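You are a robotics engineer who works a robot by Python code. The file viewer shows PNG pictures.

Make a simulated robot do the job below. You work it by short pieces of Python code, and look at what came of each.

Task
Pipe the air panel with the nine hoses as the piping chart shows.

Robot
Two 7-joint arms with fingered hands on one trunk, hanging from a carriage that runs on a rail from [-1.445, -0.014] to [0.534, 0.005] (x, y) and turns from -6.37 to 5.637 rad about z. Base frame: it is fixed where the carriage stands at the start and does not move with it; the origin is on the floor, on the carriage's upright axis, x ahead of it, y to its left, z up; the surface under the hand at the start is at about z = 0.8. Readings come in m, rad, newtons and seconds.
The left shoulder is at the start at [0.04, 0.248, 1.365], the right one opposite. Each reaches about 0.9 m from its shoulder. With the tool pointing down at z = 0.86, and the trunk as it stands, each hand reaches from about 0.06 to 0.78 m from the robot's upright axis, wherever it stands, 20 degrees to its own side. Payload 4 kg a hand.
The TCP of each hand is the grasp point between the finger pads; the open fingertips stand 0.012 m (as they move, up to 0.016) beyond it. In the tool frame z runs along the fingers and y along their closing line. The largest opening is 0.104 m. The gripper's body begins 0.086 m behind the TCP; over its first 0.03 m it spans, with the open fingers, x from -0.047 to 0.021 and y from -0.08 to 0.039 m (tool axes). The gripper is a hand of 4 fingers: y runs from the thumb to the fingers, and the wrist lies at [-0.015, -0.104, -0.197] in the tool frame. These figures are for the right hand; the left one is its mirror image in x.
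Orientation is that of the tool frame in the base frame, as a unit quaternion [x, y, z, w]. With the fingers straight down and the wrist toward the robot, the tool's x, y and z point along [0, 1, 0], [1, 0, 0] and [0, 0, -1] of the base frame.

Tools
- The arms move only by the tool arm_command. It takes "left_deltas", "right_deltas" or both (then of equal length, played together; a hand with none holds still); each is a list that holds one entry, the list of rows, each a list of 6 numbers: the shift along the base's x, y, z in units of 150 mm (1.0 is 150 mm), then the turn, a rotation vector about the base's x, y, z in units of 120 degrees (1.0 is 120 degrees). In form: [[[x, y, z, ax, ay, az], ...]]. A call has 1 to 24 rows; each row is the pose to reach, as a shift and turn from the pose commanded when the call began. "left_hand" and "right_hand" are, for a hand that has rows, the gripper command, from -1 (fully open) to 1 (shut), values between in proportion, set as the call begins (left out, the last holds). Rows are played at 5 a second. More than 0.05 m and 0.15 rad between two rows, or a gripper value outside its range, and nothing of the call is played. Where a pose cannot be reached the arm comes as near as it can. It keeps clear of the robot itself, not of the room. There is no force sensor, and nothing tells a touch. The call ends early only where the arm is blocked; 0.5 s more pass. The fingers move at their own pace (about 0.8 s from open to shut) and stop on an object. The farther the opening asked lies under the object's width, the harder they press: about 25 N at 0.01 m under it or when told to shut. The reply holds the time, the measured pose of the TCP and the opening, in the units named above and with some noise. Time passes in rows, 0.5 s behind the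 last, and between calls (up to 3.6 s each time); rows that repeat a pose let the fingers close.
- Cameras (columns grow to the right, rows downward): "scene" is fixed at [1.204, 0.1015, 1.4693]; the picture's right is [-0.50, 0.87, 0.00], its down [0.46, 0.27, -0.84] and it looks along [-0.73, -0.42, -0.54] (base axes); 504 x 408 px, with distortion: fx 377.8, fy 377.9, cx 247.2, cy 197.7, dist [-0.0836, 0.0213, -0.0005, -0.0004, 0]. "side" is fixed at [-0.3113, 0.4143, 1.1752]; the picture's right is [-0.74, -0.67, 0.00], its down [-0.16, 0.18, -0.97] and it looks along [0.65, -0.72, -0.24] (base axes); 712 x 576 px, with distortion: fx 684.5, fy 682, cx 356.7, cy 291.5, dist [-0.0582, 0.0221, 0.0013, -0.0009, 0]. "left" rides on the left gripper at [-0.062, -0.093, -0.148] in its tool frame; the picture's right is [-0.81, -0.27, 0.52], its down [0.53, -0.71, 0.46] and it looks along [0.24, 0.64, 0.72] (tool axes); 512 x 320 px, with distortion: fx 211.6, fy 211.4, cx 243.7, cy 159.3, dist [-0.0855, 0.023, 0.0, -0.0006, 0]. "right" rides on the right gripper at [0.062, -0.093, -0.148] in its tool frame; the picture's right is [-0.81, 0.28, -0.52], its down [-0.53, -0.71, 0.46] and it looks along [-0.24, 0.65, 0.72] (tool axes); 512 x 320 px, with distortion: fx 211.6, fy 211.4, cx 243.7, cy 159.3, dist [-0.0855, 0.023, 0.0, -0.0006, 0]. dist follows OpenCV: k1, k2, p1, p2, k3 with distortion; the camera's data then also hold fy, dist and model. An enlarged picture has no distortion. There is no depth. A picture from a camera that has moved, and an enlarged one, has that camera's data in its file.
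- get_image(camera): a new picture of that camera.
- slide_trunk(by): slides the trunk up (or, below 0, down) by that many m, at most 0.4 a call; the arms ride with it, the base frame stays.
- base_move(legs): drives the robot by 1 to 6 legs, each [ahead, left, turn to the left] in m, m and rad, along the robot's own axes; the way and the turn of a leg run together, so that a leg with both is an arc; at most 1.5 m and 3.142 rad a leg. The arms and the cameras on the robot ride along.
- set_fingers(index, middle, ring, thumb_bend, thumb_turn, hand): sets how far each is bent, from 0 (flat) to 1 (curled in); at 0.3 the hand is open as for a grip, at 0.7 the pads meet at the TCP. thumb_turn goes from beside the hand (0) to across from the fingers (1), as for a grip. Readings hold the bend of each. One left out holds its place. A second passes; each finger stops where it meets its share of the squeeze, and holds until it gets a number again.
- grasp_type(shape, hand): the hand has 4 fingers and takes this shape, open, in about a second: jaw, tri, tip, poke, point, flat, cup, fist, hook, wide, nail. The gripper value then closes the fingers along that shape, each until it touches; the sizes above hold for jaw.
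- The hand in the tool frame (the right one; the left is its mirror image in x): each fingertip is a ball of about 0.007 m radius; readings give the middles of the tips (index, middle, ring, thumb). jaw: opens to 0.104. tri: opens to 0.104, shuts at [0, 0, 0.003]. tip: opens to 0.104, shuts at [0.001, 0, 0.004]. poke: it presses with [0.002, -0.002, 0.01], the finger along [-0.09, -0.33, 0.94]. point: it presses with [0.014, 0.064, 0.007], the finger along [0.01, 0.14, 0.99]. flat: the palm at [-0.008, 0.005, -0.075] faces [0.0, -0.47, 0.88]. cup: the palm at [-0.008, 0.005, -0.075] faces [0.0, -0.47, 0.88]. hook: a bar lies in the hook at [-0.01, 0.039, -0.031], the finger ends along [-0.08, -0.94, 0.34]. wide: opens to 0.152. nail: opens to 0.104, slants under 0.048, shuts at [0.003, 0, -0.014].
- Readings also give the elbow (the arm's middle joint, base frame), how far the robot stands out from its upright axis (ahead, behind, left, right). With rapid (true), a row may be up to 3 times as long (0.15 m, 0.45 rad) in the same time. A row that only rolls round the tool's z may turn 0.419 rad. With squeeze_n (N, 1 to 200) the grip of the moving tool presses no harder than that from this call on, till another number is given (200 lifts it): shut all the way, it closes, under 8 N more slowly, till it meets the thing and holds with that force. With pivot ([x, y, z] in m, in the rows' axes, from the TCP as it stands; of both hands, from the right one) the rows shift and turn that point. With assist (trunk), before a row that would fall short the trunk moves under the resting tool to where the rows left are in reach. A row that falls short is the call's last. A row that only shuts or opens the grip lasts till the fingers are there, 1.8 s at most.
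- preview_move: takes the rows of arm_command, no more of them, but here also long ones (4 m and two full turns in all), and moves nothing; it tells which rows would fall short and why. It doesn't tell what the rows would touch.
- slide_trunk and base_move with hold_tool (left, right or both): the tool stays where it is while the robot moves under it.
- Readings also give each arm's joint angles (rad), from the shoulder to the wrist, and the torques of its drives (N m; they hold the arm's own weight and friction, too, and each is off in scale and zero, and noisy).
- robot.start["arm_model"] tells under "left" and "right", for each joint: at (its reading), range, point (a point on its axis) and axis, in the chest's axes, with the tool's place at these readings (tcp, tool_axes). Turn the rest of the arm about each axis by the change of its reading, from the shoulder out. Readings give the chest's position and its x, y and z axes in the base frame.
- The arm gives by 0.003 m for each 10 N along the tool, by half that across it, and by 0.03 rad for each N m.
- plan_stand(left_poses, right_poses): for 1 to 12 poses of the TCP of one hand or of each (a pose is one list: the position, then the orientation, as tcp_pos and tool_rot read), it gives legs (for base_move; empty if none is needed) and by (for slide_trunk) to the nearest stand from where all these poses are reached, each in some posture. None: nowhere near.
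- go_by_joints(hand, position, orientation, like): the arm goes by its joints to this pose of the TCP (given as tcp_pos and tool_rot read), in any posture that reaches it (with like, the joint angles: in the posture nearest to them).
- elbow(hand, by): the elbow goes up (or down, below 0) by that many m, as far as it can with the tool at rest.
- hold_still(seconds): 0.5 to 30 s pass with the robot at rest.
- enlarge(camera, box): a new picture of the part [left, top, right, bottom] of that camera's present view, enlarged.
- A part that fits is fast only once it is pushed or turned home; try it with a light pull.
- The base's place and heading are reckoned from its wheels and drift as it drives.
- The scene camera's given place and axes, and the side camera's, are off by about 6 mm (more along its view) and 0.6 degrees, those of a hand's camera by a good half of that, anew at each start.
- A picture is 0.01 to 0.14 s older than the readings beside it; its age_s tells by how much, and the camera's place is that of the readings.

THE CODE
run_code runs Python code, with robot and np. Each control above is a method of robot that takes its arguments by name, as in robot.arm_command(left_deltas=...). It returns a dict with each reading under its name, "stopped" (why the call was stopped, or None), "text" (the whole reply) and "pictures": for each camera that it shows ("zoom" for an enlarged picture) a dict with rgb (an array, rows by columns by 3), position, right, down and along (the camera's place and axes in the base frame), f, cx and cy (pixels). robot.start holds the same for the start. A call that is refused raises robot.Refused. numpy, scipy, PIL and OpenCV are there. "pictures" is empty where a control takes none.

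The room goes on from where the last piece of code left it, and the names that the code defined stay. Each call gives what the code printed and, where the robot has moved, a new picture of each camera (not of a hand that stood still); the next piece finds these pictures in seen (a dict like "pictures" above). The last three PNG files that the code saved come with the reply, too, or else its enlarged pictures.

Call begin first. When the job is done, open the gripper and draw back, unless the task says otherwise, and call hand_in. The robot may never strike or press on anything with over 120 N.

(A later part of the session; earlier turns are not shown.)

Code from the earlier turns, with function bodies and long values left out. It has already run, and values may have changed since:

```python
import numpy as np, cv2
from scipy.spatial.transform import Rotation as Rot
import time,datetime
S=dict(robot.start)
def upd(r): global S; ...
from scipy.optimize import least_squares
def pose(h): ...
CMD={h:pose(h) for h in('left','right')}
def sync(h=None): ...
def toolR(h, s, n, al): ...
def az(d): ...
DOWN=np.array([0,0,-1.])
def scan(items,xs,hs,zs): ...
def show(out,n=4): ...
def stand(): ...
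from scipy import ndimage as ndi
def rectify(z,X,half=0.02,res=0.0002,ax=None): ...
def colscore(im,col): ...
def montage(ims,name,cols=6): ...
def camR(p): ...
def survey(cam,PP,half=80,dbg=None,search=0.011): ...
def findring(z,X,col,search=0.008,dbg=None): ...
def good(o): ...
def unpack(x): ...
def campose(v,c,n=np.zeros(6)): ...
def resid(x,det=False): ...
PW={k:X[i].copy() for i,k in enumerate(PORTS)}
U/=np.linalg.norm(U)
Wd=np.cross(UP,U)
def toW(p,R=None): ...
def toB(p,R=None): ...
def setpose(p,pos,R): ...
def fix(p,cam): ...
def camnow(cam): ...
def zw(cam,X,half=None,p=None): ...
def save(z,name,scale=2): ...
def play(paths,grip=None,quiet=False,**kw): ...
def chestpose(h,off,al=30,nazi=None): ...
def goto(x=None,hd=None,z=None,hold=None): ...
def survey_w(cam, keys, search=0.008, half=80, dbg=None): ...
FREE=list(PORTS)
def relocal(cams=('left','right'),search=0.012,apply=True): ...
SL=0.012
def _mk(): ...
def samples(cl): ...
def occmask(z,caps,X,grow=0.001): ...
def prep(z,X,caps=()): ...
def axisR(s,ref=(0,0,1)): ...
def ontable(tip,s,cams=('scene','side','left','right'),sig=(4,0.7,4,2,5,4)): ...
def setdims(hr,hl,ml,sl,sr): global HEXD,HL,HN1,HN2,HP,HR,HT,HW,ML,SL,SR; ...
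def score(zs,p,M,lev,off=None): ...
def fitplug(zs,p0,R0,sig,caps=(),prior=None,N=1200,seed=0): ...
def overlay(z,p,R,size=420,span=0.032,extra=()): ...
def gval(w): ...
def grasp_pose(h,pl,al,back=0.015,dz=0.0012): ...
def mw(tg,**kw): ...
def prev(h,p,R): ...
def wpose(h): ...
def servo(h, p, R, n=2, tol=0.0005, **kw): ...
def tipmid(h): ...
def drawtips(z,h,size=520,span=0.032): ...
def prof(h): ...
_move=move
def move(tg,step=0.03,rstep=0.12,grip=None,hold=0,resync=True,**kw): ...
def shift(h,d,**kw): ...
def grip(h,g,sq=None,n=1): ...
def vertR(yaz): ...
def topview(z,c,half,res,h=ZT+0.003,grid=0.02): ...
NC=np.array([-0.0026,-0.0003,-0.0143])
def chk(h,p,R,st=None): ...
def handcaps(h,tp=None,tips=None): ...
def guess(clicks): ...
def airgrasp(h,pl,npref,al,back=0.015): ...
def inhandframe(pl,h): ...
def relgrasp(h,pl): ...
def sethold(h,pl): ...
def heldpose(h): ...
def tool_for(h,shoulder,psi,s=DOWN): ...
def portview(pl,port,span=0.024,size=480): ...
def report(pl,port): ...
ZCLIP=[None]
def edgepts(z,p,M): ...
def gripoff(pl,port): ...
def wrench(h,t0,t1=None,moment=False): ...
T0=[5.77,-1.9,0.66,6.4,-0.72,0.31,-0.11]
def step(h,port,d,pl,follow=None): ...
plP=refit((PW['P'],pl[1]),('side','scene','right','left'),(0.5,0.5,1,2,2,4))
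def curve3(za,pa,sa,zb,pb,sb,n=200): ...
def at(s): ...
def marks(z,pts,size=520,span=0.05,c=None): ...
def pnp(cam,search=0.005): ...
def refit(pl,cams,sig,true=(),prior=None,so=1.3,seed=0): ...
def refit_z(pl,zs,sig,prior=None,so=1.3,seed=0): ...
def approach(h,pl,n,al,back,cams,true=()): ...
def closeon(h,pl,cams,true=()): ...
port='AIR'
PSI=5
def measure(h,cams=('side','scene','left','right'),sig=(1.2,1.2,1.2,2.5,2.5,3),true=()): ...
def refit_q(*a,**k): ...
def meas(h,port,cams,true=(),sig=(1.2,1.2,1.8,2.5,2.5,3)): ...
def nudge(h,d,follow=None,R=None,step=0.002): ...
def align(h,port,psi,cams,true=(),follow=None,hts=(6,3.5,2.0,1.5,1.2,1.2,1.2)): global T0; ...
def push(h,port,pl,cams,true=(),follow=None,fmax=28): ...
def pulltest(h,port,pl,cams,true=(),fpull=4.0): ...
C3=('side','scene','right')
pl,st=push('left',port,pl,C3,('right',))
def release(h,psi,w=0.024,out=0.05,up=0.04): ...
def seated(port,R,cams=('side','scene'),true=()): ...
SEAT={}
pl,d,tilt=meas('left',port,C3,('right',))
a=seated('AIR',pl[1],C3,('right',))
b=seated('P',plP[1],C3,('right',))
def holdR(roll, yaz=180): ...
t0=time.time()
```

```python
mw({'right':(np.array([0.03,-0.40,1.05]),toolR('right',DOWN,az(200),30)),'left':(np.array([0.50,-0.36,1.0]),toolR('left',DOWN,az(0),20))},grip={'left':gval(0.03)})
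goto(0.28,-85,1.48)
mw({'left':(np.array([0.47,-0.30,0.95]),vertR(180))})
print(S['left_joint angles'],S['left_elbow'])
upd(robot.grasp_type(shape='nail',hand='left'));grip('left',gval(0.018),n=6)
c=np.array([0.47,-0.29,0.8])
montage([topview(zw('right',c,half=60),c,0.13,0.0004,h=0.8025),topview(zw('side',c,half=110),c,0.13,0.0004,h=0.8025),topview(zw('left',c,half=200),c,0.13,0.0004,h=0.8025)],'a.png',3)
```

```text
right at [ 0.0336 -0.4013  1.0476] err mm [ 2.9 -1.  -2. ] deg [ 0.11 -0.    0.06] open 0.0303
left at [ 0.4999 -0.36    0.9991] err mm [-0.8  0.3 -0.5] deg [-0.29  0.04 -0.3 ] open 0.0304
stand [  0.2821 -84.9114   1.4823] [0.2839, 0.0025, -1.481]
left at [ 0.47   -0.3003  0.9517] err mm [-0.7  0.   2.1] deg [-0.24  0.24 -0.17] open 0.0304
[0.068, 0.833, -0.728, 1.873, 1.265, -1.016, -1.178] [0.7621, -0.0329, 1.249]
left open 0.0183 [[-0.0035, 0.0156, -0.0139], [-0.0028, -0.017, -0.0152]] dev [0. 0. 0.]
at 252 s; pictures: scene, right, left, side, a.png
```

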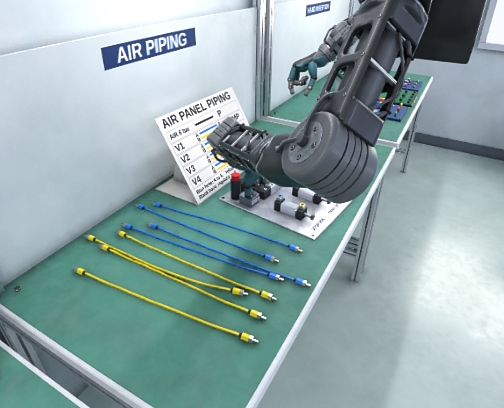

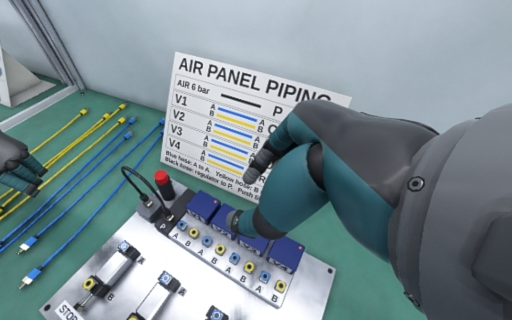

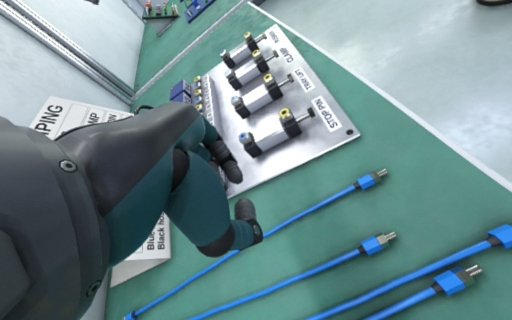

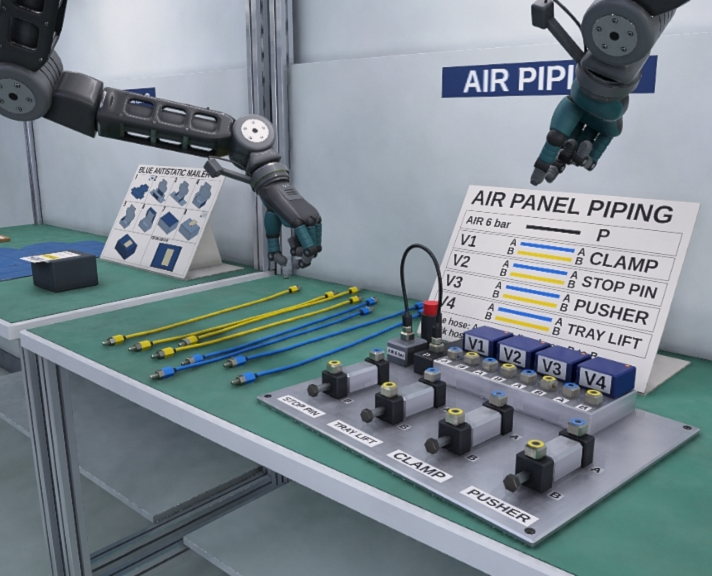

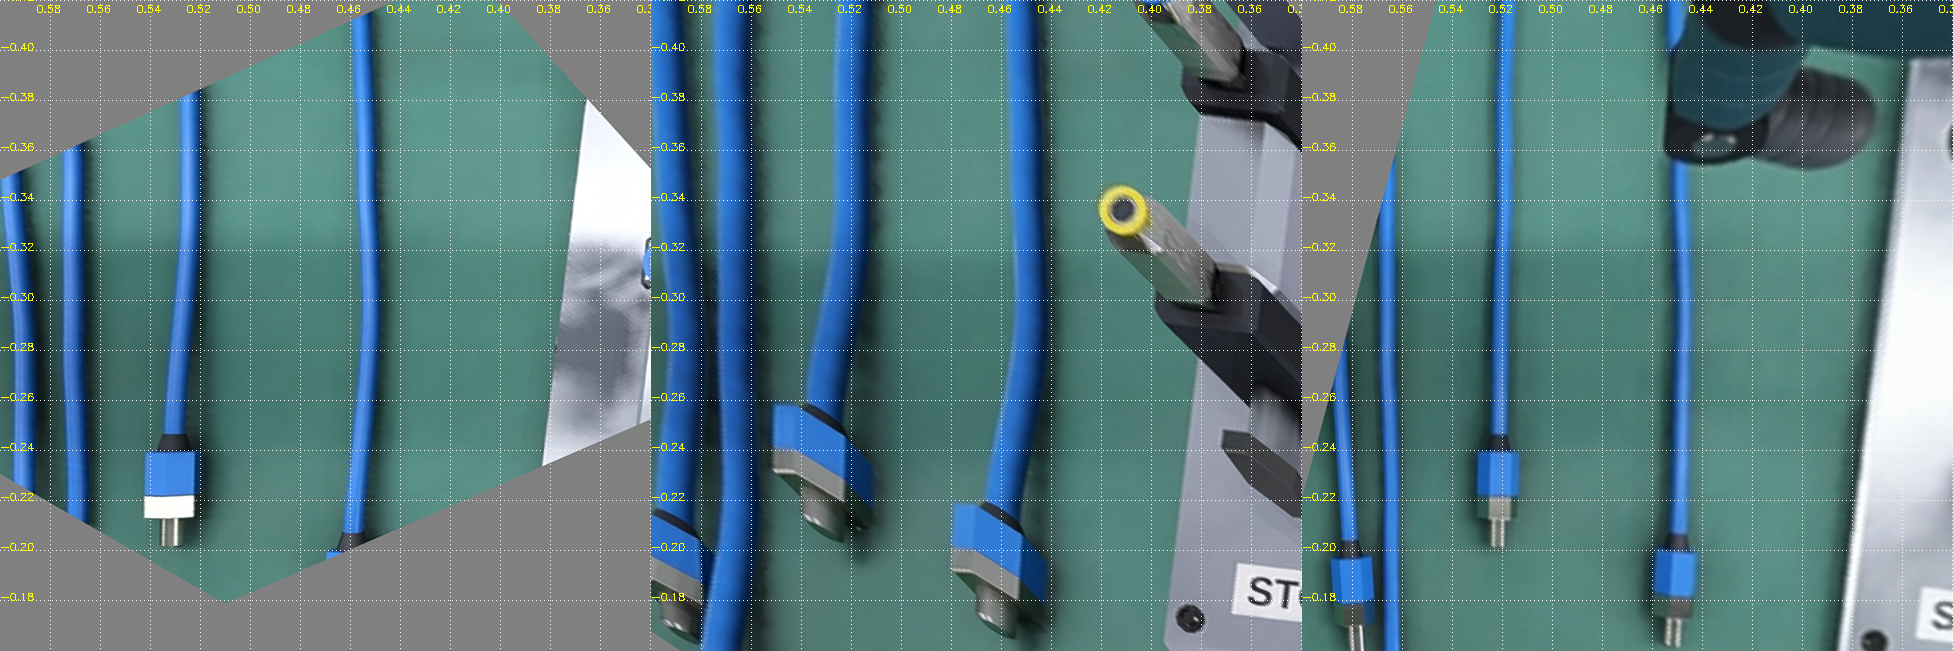

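```python
def findhose(x,y,col,cam='left',h=0.8025):
    c=np.array([x,y,h]);z=zw(cam,c,half=70);im,g=rectify(z,c,0.025,0.00025);sc=colscore(im,col)>0.3;pts=[]
    for j in range(0,len(g),8):
        lab,n=ndi.label(sc[j]);runs=[g[lab==k].mean() for k in range(1,n+1) if 14<(lab==k).sum()<45]
        if runs: pts.append((g[j],min(runs,key=abs)))
    pts=np.array(pts);o=least_squares(lambda a:a[0]+a[1]*pts[:,0]-pts[:,1],[0,0],loss='soft_l1',f_scale=3e-4).x
    print('hose x %.4f dir %.1f n %d'%(x+o[0],np.degrees(np.arctan(o[1])),len(pts)));return x+o[0],np.degrees(np.arctan(o[1]))
def nailpick(x,y,ang,base=180):
    R=vertR(base-ang);G=np.array([x,y,0.8095]);p=G-R.apply(NC)
    mw({'left':(p+[0,0,0.03],R)},step=0.02,hold=1,quiet=True)
    mw({'left':(p+[0,0,0.005],R)},step=0.008,hold=1)
    sync('left');tq=S['left_joint torques'];z0=pose('left')[0][2];cz=z0
    for i in range(5):
        e=(toB(p)-pose('left')[0])*1e3 if i==0 else np.zeros(3)
        ok,m=nudge('left',[e[0]*0.7,0,-2]);cz-=0.002;F=wrench('left',tq)[0];print('z %.4f lag %.1f'%(pose('left')[0][2],(pose('left')[0][2]-cz)*1e3),np.round(F,1))
        if pose('left')[0][2]-cz>0.0017 and pose('left')[0][2]<0.7975: break
    grip('left',1.0,5,n=6);return G
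x,ang=findhose(0.448,-0.31,'A')
G=nailpick(x,-0.31,ang)
i1=[drawtips(zw(c,G),'left',420,0.02) for c in('left','right','side')]
shift('left',[0,0,0.024],step=0.008)
i2=[drawtips(zw(c,G+[0,0,0.02]),'left',420,0.02) for c in('left','right','side')]
grip('left',1.0,12,n=4)
i3=[drawtips(zw(c,G+[0,0,0.02]),'left',420,0.02) for c in('left','right','side')]
montage(i1+i2+i3,'a.png',3)
```

```text
hose x 0.4483 dir -1.3 n 26
left at [ 0.4475 -0.3148  0.7991] err mm [-1.2 -1.9 -0.7] deg [ 0.09 -0.4   0.13] open 0.0183
z 0.7977 lag 0.6 [0.6 0.6 0.3]
z 0.7944 lag -0.7 [ 0.1  0.1 -0. ]
z 0.7941 lag 1.0 [0.1 0.5 0.3]
z 0.7925 lag 1.4 [-0.8  0.4  4.5]
z 0.7917 lag 2.6 [-0.3  2.2  9.9]
left open 0.0028 [[-0.0052, 0.0031, -0.0159], [-0.0029, -0.0149, -0.0144]] dev [-2.2 -1.1  1.1]
left at [ 0.4506 -0.313   0.8132] err mm [ 4.5  3.1 -3.6] deg [ 0.17 -0.48 -0.08] open 0.0
left open 0.0 [[-0.0051, 0.0032, -0.0136], [-0.0033, -0.013, -0.0151]] dev [-0.2 -0.4  0. ]
at 263 s; pictures: scene, left, side, a.png
```

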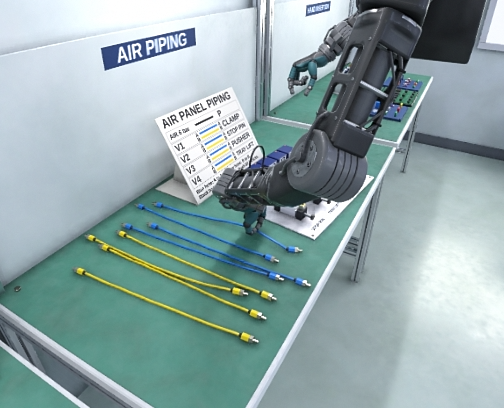

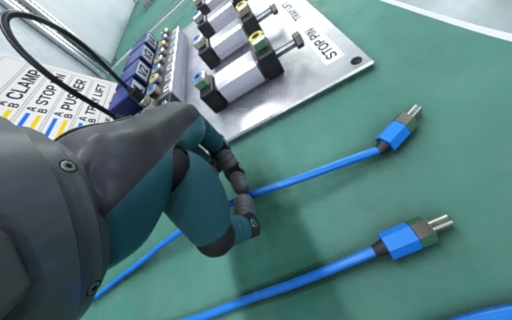

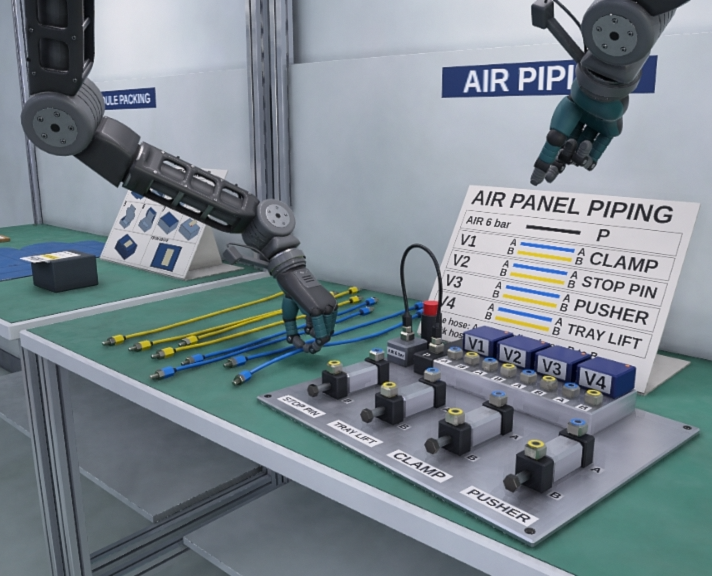

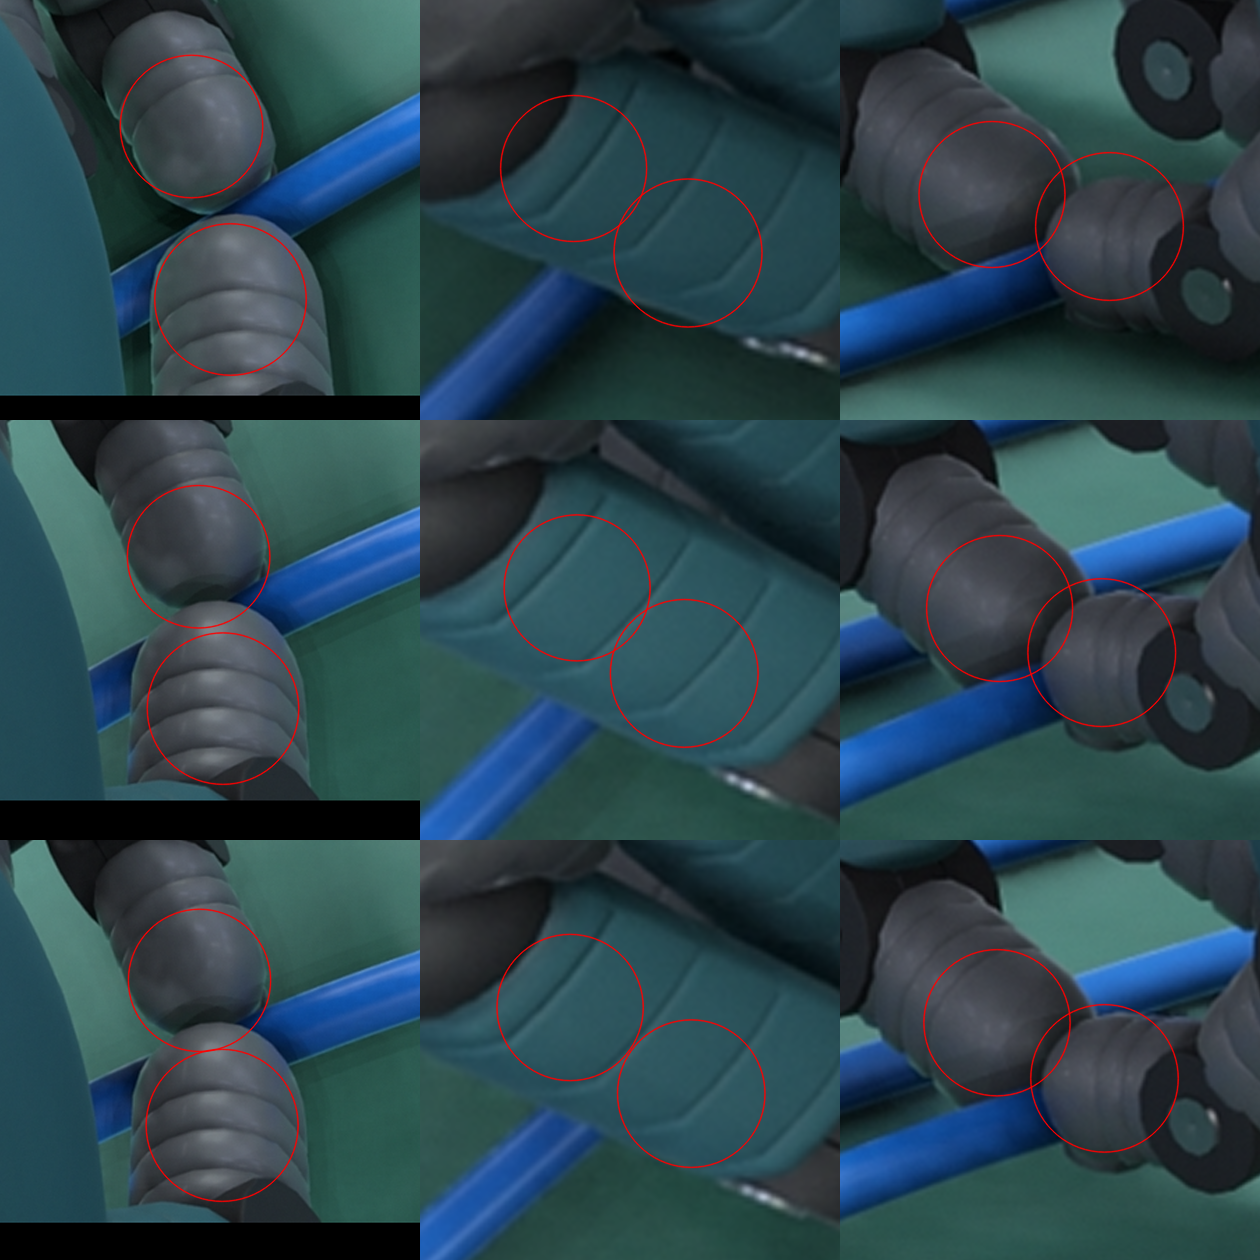

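```python
R=wpose('left')[1]
mw({'left':(np.array([0.46,-0.36,1.0]),R)},step=0.010)
mw({'left':(np.array([0.49,-0.36,1.14]),R)},step=0.012)
mw({'left':(np.array([0.50,-0.28,1.24]),holdR(15))},step=0.012,rstep=0.04,hold=3)
upd(robot.hold_still(seconds=3));print(S['left_joint angles'])
```

```text
left at [ 0.4597 -0.363   0.9994] err mm [-1.  -2.7 -0.2] deg [0. 0. 0.] open 0.0
left at [ 0.4891 -0.3587  1.14  ] err mm [-1.6  1.6  0.4] deg [0. 0. 0.] open 0.0
left at [ 0.5023 -0.2794  1.2383] err mm [ 1.6  0.9 -1.3] deg [ 0.16  0.27 -0.03] open 0.0
[-0.218, 1.257, 0.056, 2.356, 2.005, -1.152, -1.068]
at 277 s; pictures: scene, left, side
```

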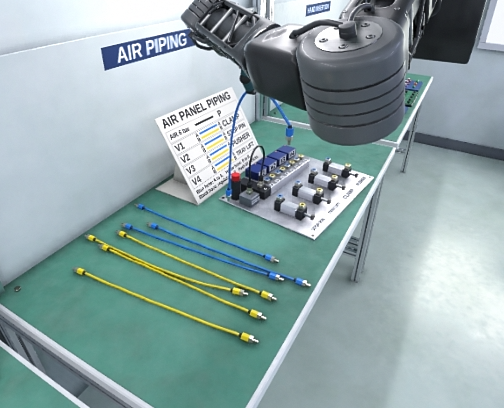

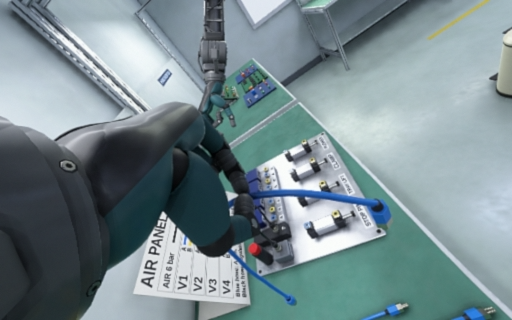

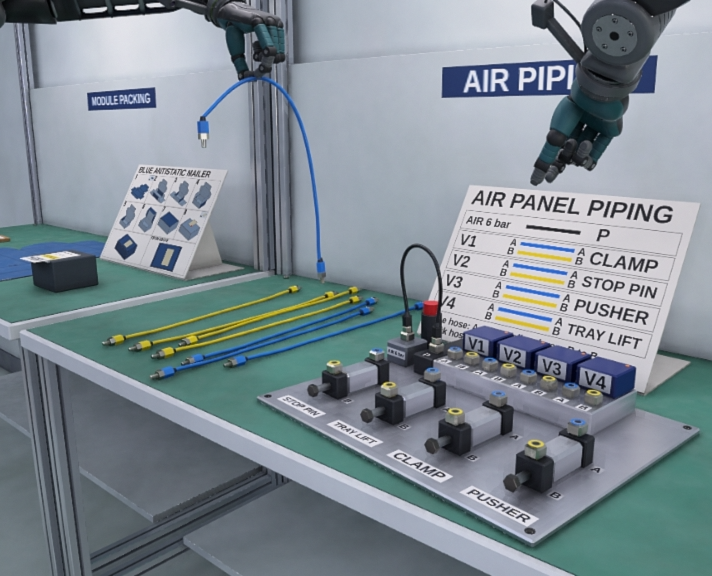

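```python
def still(X,cam='side',n=6):
    for i in range(n):
        a=zw(cam,X)['rgb'].astype(float);upd(robot.hold_still(seconds=0.5));b=zw(cam,X)['rgb'].astype(float);upd(robot.hold_still(seconds=0.7));c=zw(cam,X)['rgb'].astype(float)
        m=max((ndi.gaussian_filter(np.abs(a-k).max(2),1.2)>28).sum() for k in(b,c));print('motion px',m)
        if m<40: return True
        upd(robot.hold_still(seconds=5))
    return False
g=guess({'side':((321,259),(322,281)),'scene':((229,186),(227,201))})
still(g[0])
pl=refit(g,('side','scene','left','right'),(3,3,3,5,5,25))
ALV=30;BK=0.017
gp=airgrasp('right',pl,az(205),ALV,BK);print(gp[2]);chk('right',gp[0],gp[1])
montage(pl[2],'a.png',4)
```

```text
guess [ 0.4866 -0.3847  0.916 ] [ 0.1377 -0.1158 -0.9837] 0.04313330465360594 [0.0019 0.0019 0.0015 0.0015]
motion px 14019
motion px 5791
motion px 0
plug [ 0.4834 -0.3732  0.9243] axis [-0.0252 -0.0585 -0.998 ] [('side', 24.7, [-0.1, -0.1]), ('scene', 34.2, [0.1, 0.0]), ('left', 23.3, [0.0, -2.1]), ('right', 36.0, [-2.9, -1.1])]
[-0.9716 -0.2337  0.0382]
right [ 0.26  0.13 -1.16  1.48 -0.19 -0.75  1.35] err 0.0 margin 0.53 elbow [ 0.03 -0.16  1.17]
at 295 s; pictures: scene, side, a.png
```

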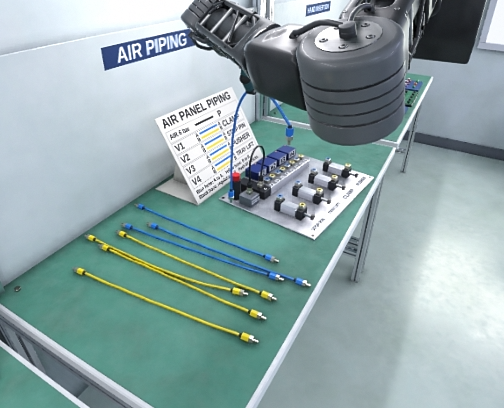

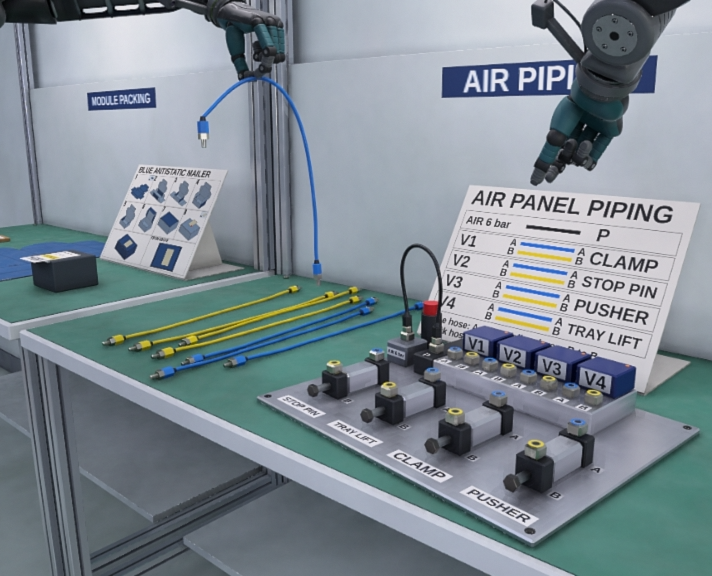

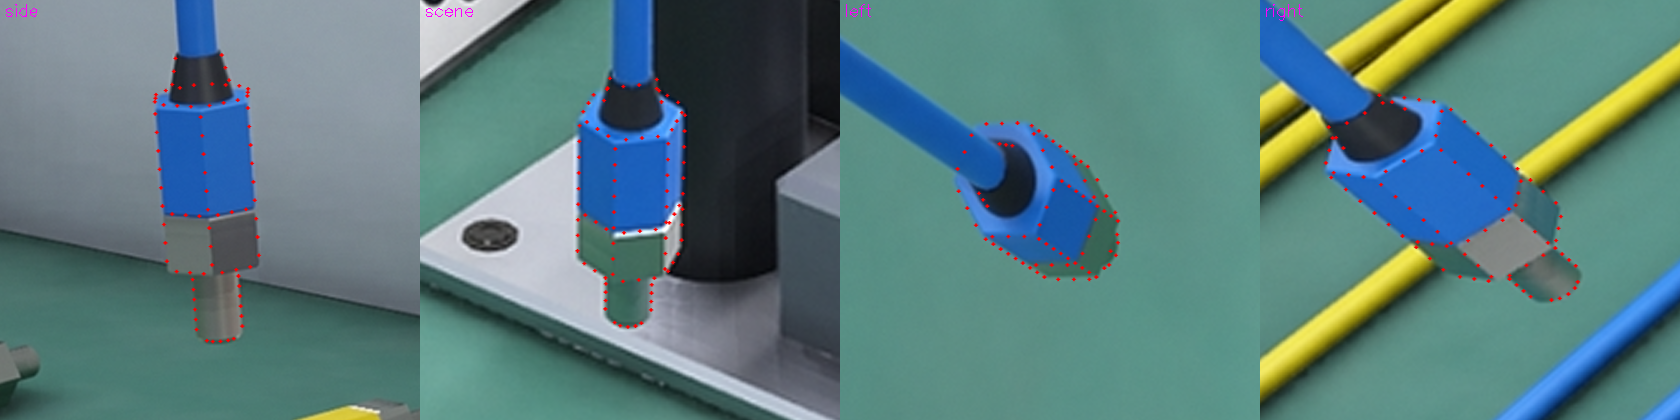

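```python
C4=('side','scene','right','left')
mw({'right':(gp[0]+gp[2]*0.06+[0,0,0.13],gp[1])},grip={'right':gval(0.03)},step=0.025)
mw({'right':(gp[0]+gp[2]*0.035,gp[1])},step=0.015,hold=2)
still(pl[0])
pl=refit(pl,C4,(2,2,2,2,2,4))
pa,pb=approach('right',pl,gp[2],ALV,BK,C4)
montage(pa[2]+pb[2],'a.png',4)
```

```text
right at [ 0.425  -0.3874  1.0746] err mm [ 0.4 -0.7 -1.4] deg [-0.05 -0.19  0.31] open 0.0303
right at [ 0.4494 -0.3806  0.9466] err mm [0.5 0.3 1.5] deg [ 0.09 -0.16 -0.26] open 0.0303
motion px 4
plug [ 0.4841 -0.3737  0.9246] axis [-0.0295 -0.0616 -0.9977] [('side', 27.7, [-0.0, -0.0]), ('scene', 32.3, [-0.0, 0.1]), ('right', 18.7, [0.1, 0.5]), ('left', 21.1, [-0.3, -2.2])]
plug [ 0.4843 -0.3737  0.9245] axis [-0.0318 -0.0616 -0.9976] [('side', 7.3, [-0.1, 0.0]), ('scene', 32.6, [-0.1, 0.0]), ('right', 25.2, [-0.8, -0.2]), ('left', 22.8, [-0.5, -2.4])]
plug [ 0.4841 -0.3738  0.9247] axis [-0.0256 -0.0618 -0.9978] [('side', 21.1, [-0.0, 0.1]), ('scene', 31.8, [-0.1, -0.1]), ('right', 10.6, [-0.8, 1.0]), ('left', 22.0, [-0.2, -1.9])]
pinch centre rel. shoulder: back 17.3 n -2.1 y 0.5 | alpha 29.8 skew 0.0 roll -3.4
plug [ 0.4842 -0.3738  0.9247] axis [-0.0254 -0.0618 -0.9978] [('side', 20.0, [-0.1, 0.0]), ('scene', 31.7, [-0.0, 0.0]), ('right', 12.2, [-0.1, -0.1]), ('left', 21.1, [-0.1, -2.0])]
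pinch centre rel. shoulder: back 16.1 n -1.4 y -0.3 | alpha 29.8 skew -0.1 roll -3.4
at 306 s; pictures: scene, right, side, a.png
```

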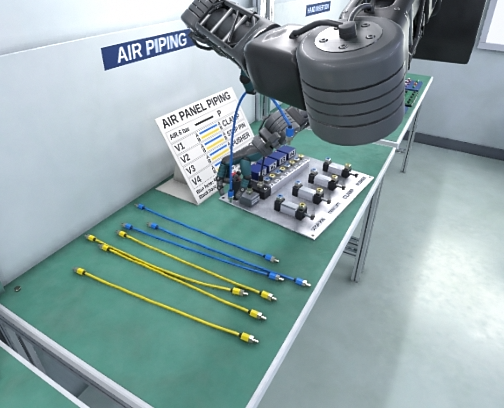

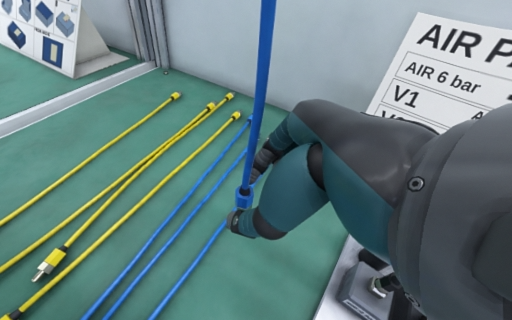

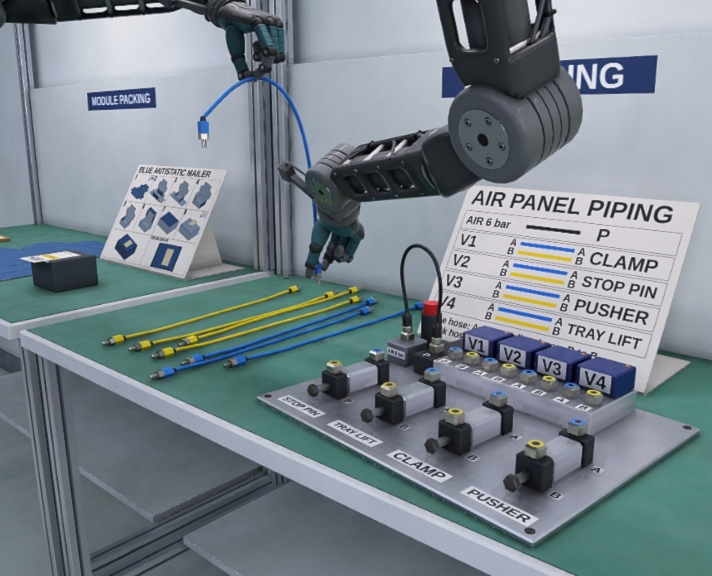

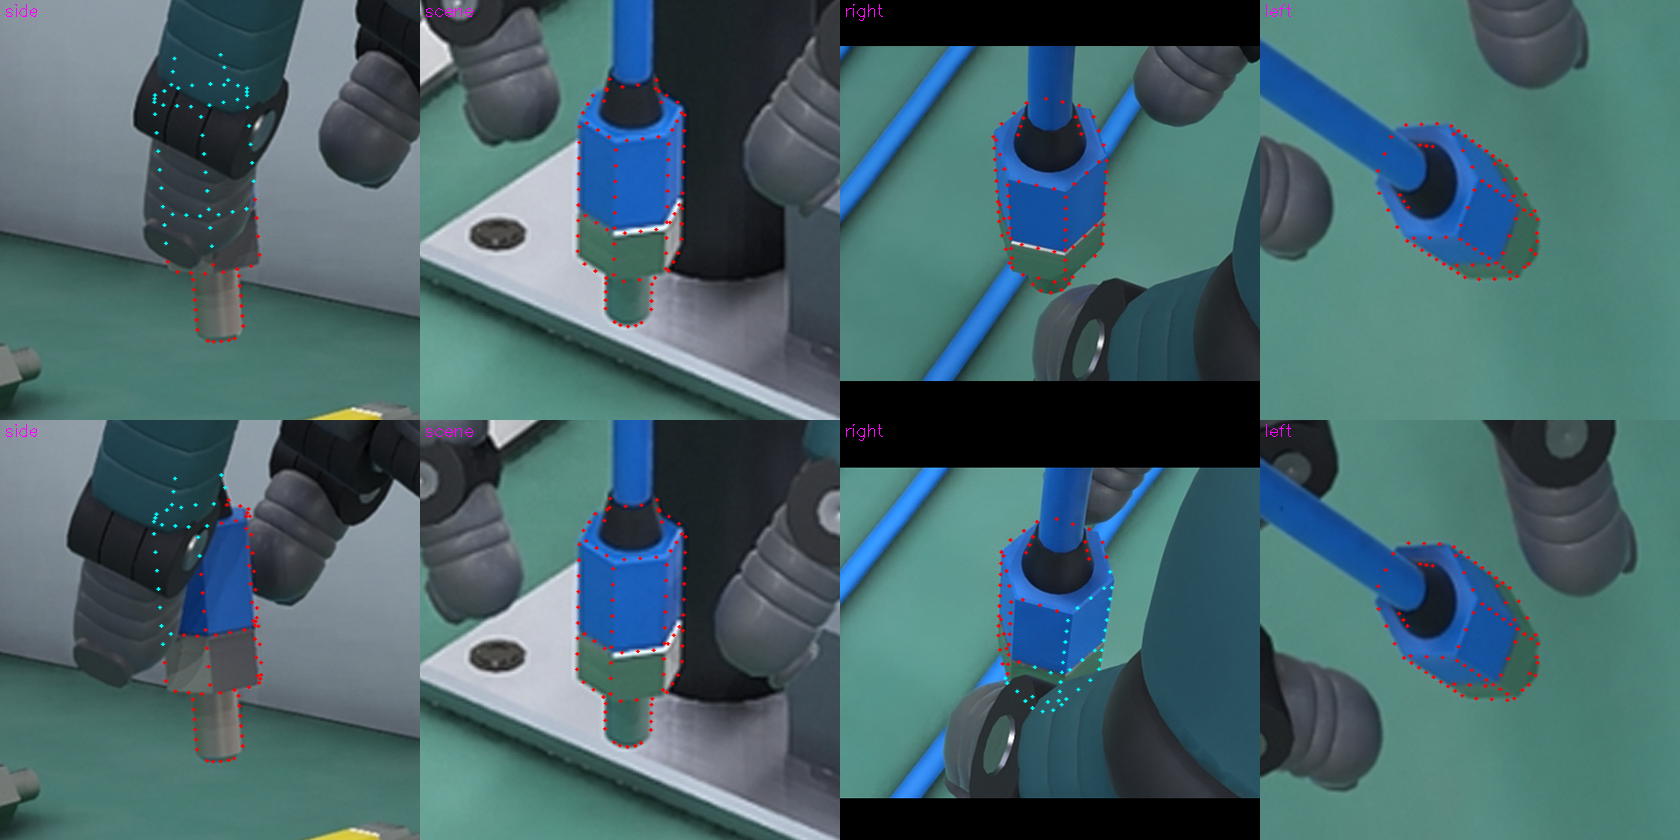

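```python
pl=closeon('right',pb,C4)
i1=pl[2]
REL=wpose('left')[0]-wpose('right')[0];print('rel',REL)
def carry(port,psi,x,hd,zlow=1.48,rise=0.15,slack=0.02,rel=None,LR=None):
    rel=REL if rel is None else rel
    shift('left',[0,0,-slack],step=0.01,quiet=True)
    z0=stand()[2];goto(z=min(z0+rise,1.635));goto(x,hd)
    t=tool_for('right',PW[port]+[0,0,0.012],psi);zr=wpose('right')[0][2];p=np.r_[t[0][:2],zr]
    mw({'right':(p,t[1]),'left':(p+rel-[0,0,slack],wpose('left')[1] if LR is None else LR)},step=0.012,rstep=0.05,hold=1)
port='1A';PSI=210
carry(port,PSI,0.10,-85,rise=0.12)
montage(i1,'a.png',4);print(S['left_joint angles'],S['right_joint angles'])
```

```text
right open 0.0109 [[0.001, 0.011, 0.0042], [-0.0002, -0.0129, 0.0024]] dev [-0.2  0.1 -0.1]
right open 0.0094 [[0.0012, 0.0096, 0.004], [0.0003, -0.0122, 0.002]] dev [0. 0. 0.]
plug [ 0.484  -0.3745  0.9254] axis [-0.0354 -0.0456 -0.9983] [('side', 11.1, [-0.0, 0.0]), ('scene', 19.0, [-0.1, -0.0]), ('right', 3.4, [0.1, 0.2]), ('left', 7.0, [-0.2, -1.9])]
pinch centre rel. shoulder: back 16.1 n -2.0 y -1.8 | alpha 30.1 skew -1.1 roll 4.6
rel [0.0175 0.0937 0.295 ]
stand [  0.2817 -84.9399   1.5998] [0.2838, 0.0025, -1.481]
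stand [  0.1011 -84.9456   1.5999] [0.1009, -0.001, -1.478]
right at [ 0.2177 -0.3964  1.063 ] err mm [-3.8 -0.1 -0.6] deg [ 0.06 -0.04  0.03] open 0.0091
left at [ 0.2383 -0.3027  1.3383] err mm [-0.7 -0.1 -0.3] deg [0. 0. 0.] open 0.0
[0.22, 0.988, -0.438, 2.346, 1.677, -1.178, -0.805] [0.672, 0.454, -1.525, 1.548, 0.429, -0.435, 1.159]
at 316 s; pictures: scene, right, left, side, a.png
```

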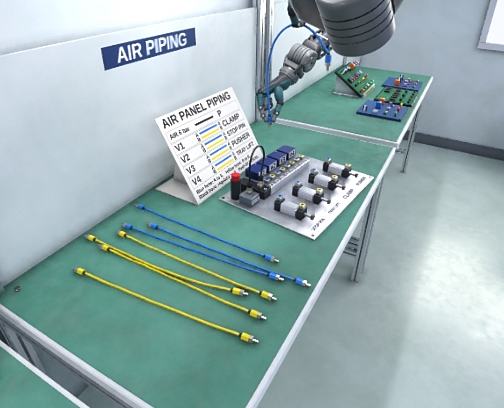

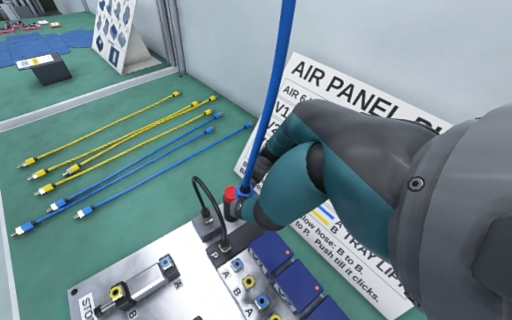

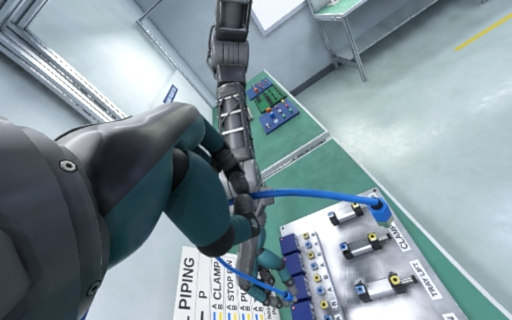

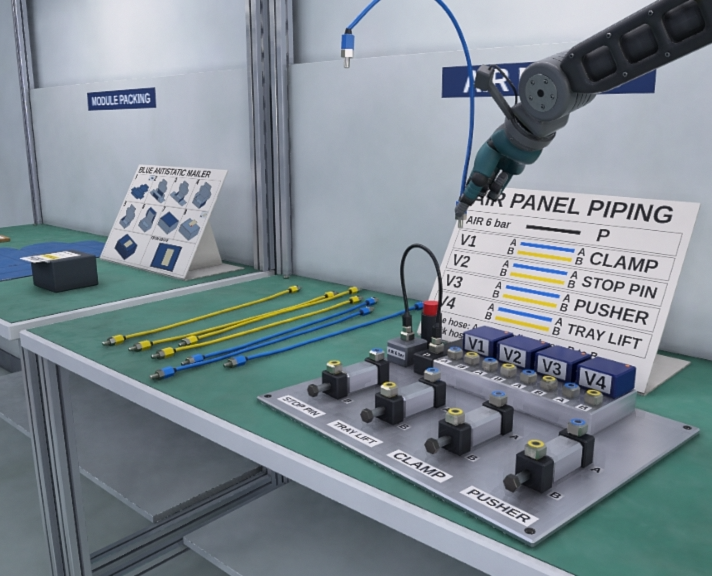

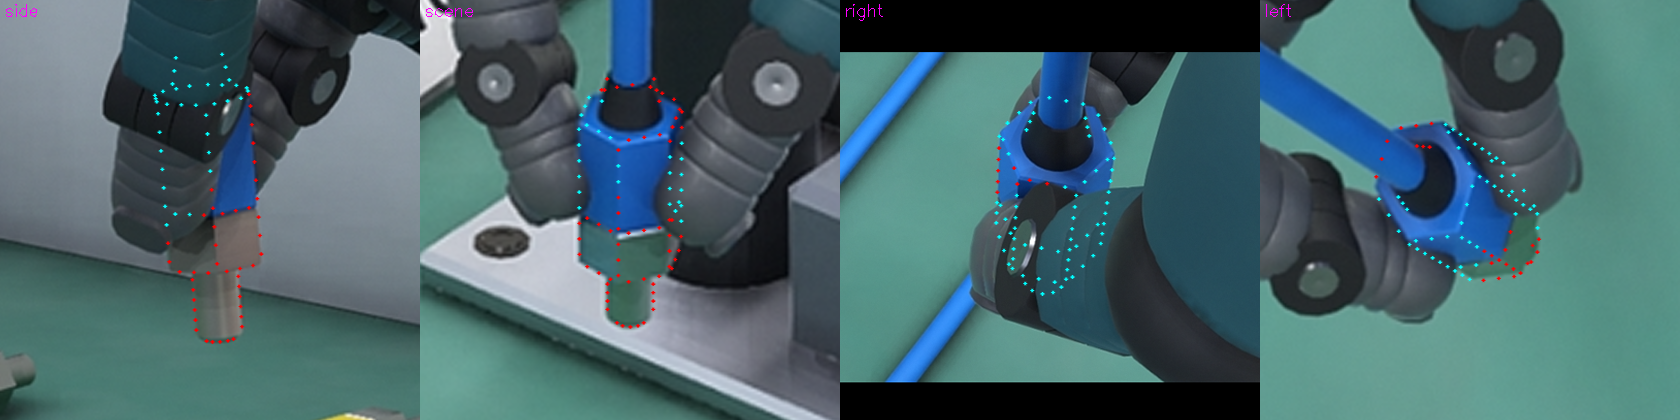

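```python
def both(d,**kw):
    sync();return _move({h:(CMD[h][0]+np.array(d,float),CMD[h][1]) for h in('left','right')},**kw)
def descend(port,psi,z=1.48,clear=0.010,off=0.008):
    both(-U*off,step=0.01,quiet=True);goto(z=z)
    t=tool_for('right',PW[port]+[0,0,0.012+clear+0.015],psi);d=t[0]-wpose('right')[0]
    mw({'right':(t[0]-U*off,t[1]),'left':(wpose('left')[0]+d-U*off,wpose('left')[1])},step=0.012,quiet=True)
    t=tool_for('right',PW[port]+[0,0,0.012+clear],psi);d=t[0]-wpose('right')[0]
    mw({'right':t,'left':(wpose('left')[0]+d,wpose('left')[1])},step=0.006,hold=1)
descend(port,PSI)
pl=measure('right',sig=(2,2,2,3,3,4));report(pl,port);relgrasp('right',pl)
montage(portview(pl,port),'a.png',4)
```

```text
stand [  0.0994 -84.9456   1.4811] [0.0991, 0.0007, -1.481]
right at [ 0.2206 -0.3969  0.8945] err mm [-0.9 -0.6  1.4] deg [ 0.12 -0.03 -0.19] open 0.0091
left at [ 0.2404 -0.3036  1.1665] err mm [-0.3 -0.2 -0.6] deg [0. 0. 0.] open 0.0
plug [ 0.2215 -0.3968  0.8768] axis [ 0.0015  0.0099 -0.9999] [('side', 15.5, [-0.0, -0.0]), ('scene', 18.9, [-0.1, 0.0]), ('left', 10.7, [-0.3, -3.3]), ('right', 5.6, [-1.0, 0.4])]
== tip-port mm x -0.15 y -0.15 z 11.56 | tilt x 0.1 y 0.6 deg | shoulder gap 23.56
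pinch centre rel. shoulder: back 15.9 n -0.1 y -1.3 | alpha 29.9 skew -1.5 roll 1.8
at 324 s; pictures: scene, right, left, side, a.png
```

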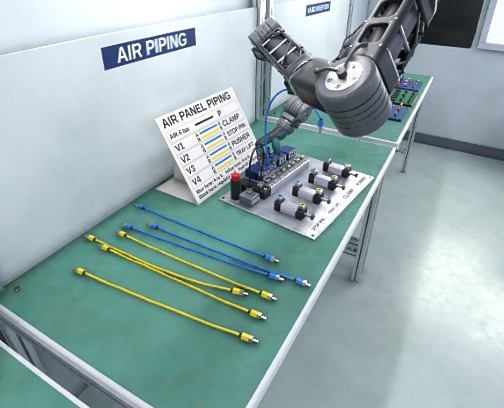

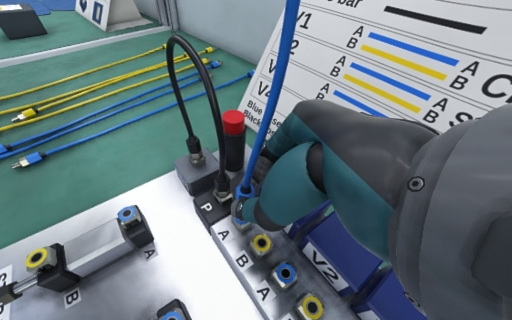

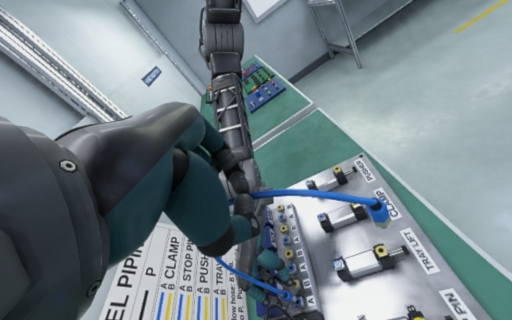

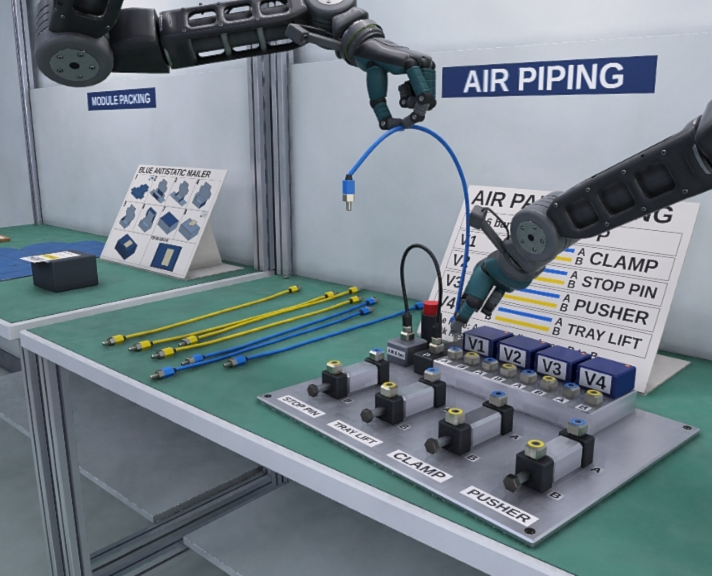

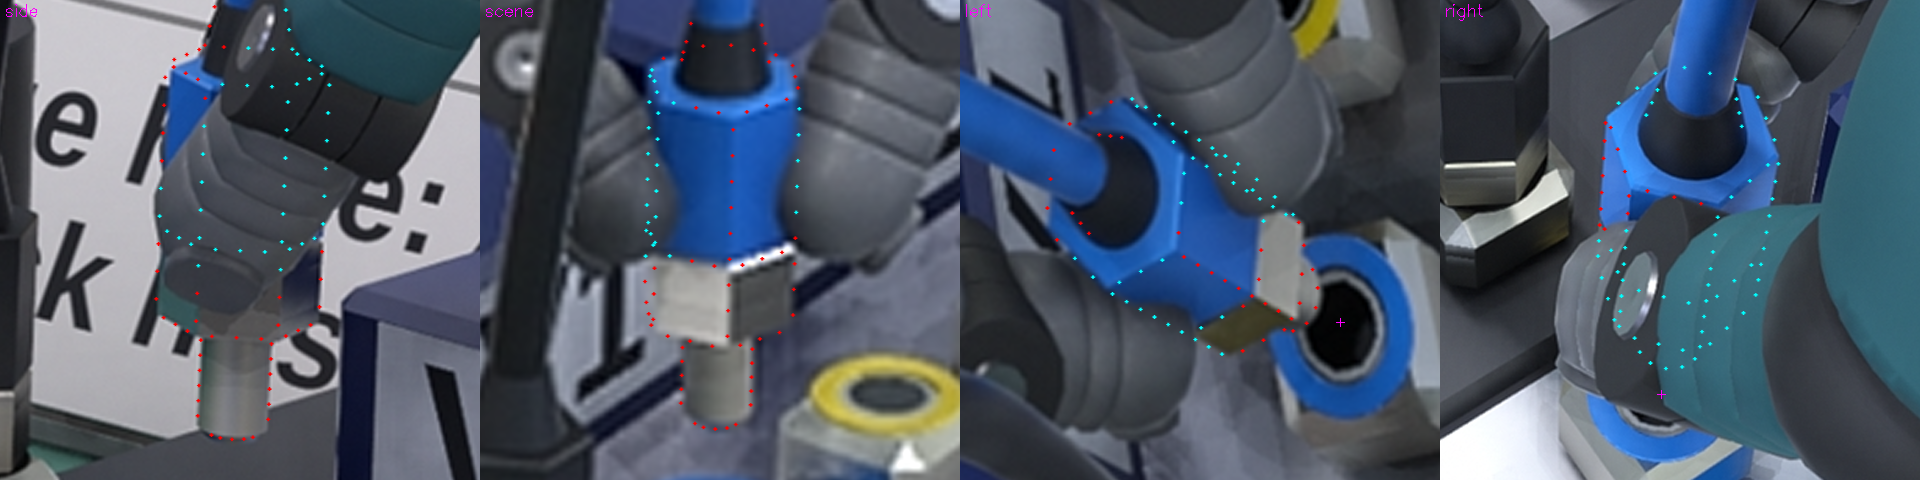

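```python
def pulltest(h,port,pl,cams,true=(),fpull=3.0):
    g=gripoff(pl,port);ok,m=nudge(h,[-0.5*g[0],-0.5*g[1],-2]);F=wrench(h,T0)[0];print('seat F',np.round(F,1),end='');pl,d,tilt=meas(h,port,cams,true)
    for i in range(8):
        dz=np.clip((F[2]+fpull+0.5)*0.4,1.5,6);lat=np.clip(F[:2]*0.2,-1,1);ok,m=nudge(h,[*lat,dz]);F=wrench(h,T0)[0];print('up',round(dz,1),'F',np.round(F,1),end='; ')
        if F[2]<-fpull: break
        if i>=3:
            pl,d,tilt=meas(h,port,cams,true)
            if d[2]>-9.5: return pl,False
    print();pl,d,tilt=meas(h,port,cams,true);held=d[2]<-10.8
    ok,m=nudge(h,[*np.clip(F[:2]*0.3,-1.5,1.5),(F[2]-5)*0.45]);F=wrench(h,T0)[0];pl,d,tilt=meas(h,port,cams,true);print('reseat F',np.round(F,1),'HELD' if held else 'CAME OUT')
    nudge(h,[*np.clip(F[:2]*0.3,-1.5,1.5),F[2]*0.3]);return pl,held
def insert(h,port,psi,cams,true=(),follow=None):
    pl=align(h,port,psi,cams,true,follow)
    if pl is None: return None,'align stopped',[]
    ims=portview(pl,port,size=400);d=(pl[0]+pl[1].as_matrix()[:,2]*SL-PW[port])*1e3
    if np.hypot(d[0],d[1])>0.9: return pl,'not aligned',ims
    if port in FREE: FREE.remove(port)
    pl,st=push(h,port,pl,cams,true,follow);print(st)
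    if st=='home':
        pl,held=pulltest(h,port,pl,cams,true);st='held' if held else 'came out'
    return pl,st,ims+portview(pl,port,size=400)
CV=('side','scene','left')
pl,st,ims=insert('right',port,PSI,CV,(),'left');print(st)
montage(ims,'a.png',3)
```

```text
tip -0.11  1.23   5.76 tilt -0.6  0.6  [('side', 12.3, [-0.0, -0.0]), ('scene', 18.9, [-0.0, 0.1]), ('left', 9.8, [-0.5, -1.4])]
   tip  0.85  0.63   3.64 tilt  0.6 -0.0  [('side', 11.7, [-0.1, -0.0]), ('scene', 18.7, [-0.1, 0.0]), ('left', 10.8, [-0.3, -2.5])]
   tip -0.38  0.10   1.02 tilt -0.2 -0.4  [('side', 10.0, [-0.0, 0.0]), ('scene', 19.4, [-0.0, 0.0]), ('left', 11.7, [-1.8, -3.4])]
cmd [ 0.3 -0.1 -3. ] moved [-0.3  0.  -1.4] F [ 0.1 -0.1 -0.5]   tip -0.42  0.72  -0.35 tilt  1.0  0.1  [('side', 9.3, [-0.0, 0.0]), ('scene', 15.5, [0.0, -0.0]), ('left', 10.4, [0.4, -0.3])]
cmd [ 0.3 -0.6 -2.5] moved [ 1.3 -0.2 -2.3] F [-0.7 -0.1  2.1]   tip -0.10  0.29  -2.79 tilt  0.5  0.6  [('side', 6.8, [-0.0, 0.0]), ('scene', 13.4, [-0.0, 0.0]), ('left', 8.5, [0.1, -1.0])]
cmd [ 0.3 -0.  -3. ] moved [ 0.8 -1.6 -3.3] F [-2.7  0.8  3.7]   tip -0.45  0.19  -5.84 tilt -2.1 -0.1  [('side', 7.9, [-0.1, 0.1]), ('scene', 12.4, [-0.1, -0.0]), ('left', 7.4, [0.2, -1.5])]
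cmd [-0.4 -0.2 -3. ] moved [ 0.3  1.5 -1.7] F [-0.6 -0.5  5.3]   tip -0.22  0.08  -6.43 tilt -2.4 -0.8  [('side', 9.3, [-0.0, -0.0]), ('scene', 12.9, [-0.0, 0.0]), ('left', 6.1, [0.3, -2.4])]
cmd [-0.7 -0.4 -3. ] moved [-0.5 -1.9  0.8] F [ 0.7 -1.   6.8]   tip -0.43 -0.11  -6.83 tilt -2.8 -0.3  [('side', 10.0, [-0.0, 0.0]), ('scene', 11.1, [-0.0, -0.0]), ('left', 8.5, [0.3, -1.9])]
cmd [-0.7 -0.  -3. ] moved [ 0.2 -0.6 -2.8] F [0.6 0.4 9.2]   tip -0.83  0.43  -7.83 tilt -3.6  0.9  [('side', 9.4, [-0.0, -0.0]), ('scene', 13.6, [-0.0, 0.0]), ('left', 7.6, [0.1, -1.6])]
cmd [-0.7 -0.  -3. ] moved [-0.4  1.  -3.4] F [-2.5  2.  11.6]   tip -0.03 -0.09 -11.68 tilt -1.4  1.1  [('side', 10.3, [0.0, -0.1]), ('scene', 13.8, [0.1, 0.1]), ('left', 7.1, [-0.1, -2.7])]
home
seat F [-0.8  1.1 11.4]   tip -0.40  0.33 -12.66 tilt -1.2  1.3  [('side', 10.0, [-0.1, 0.0]), ('scene', 14.3, [-0.0, 0.0]), ('left', 5.2, [0.2, -2.1])]
up 6.0 F [0.3 0.3 3.3]; up 2.7 F [ 2.1 -0.5 -1.7]; up 1.5 F [ 1.   0.4 -1.1]; up 1.5 F [ 3.1 -1.6 -6.2]; 
   tip -0.11 -0.15 -11.30 tilt  2.3 -2.1  [('side', 7.9, [-0.0, 0.1]), ('scene', 12.8, [-0.1, -0.0]), ('left', 8.4, [0.2, -1.9])]
   tip  0.30  0.26 -11.41 tilt  1.8  0.0  [('side', 9.3, [-0.0, -0.0]), ('scene', 12.4, [-0.0, -0.0]), ('left', 6.5, [0.7, -1.6])]
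reseat F [-1.9  1.1  2.9] HELD
held
at 348 s; pictures: scene, right, left, side, a.png
```

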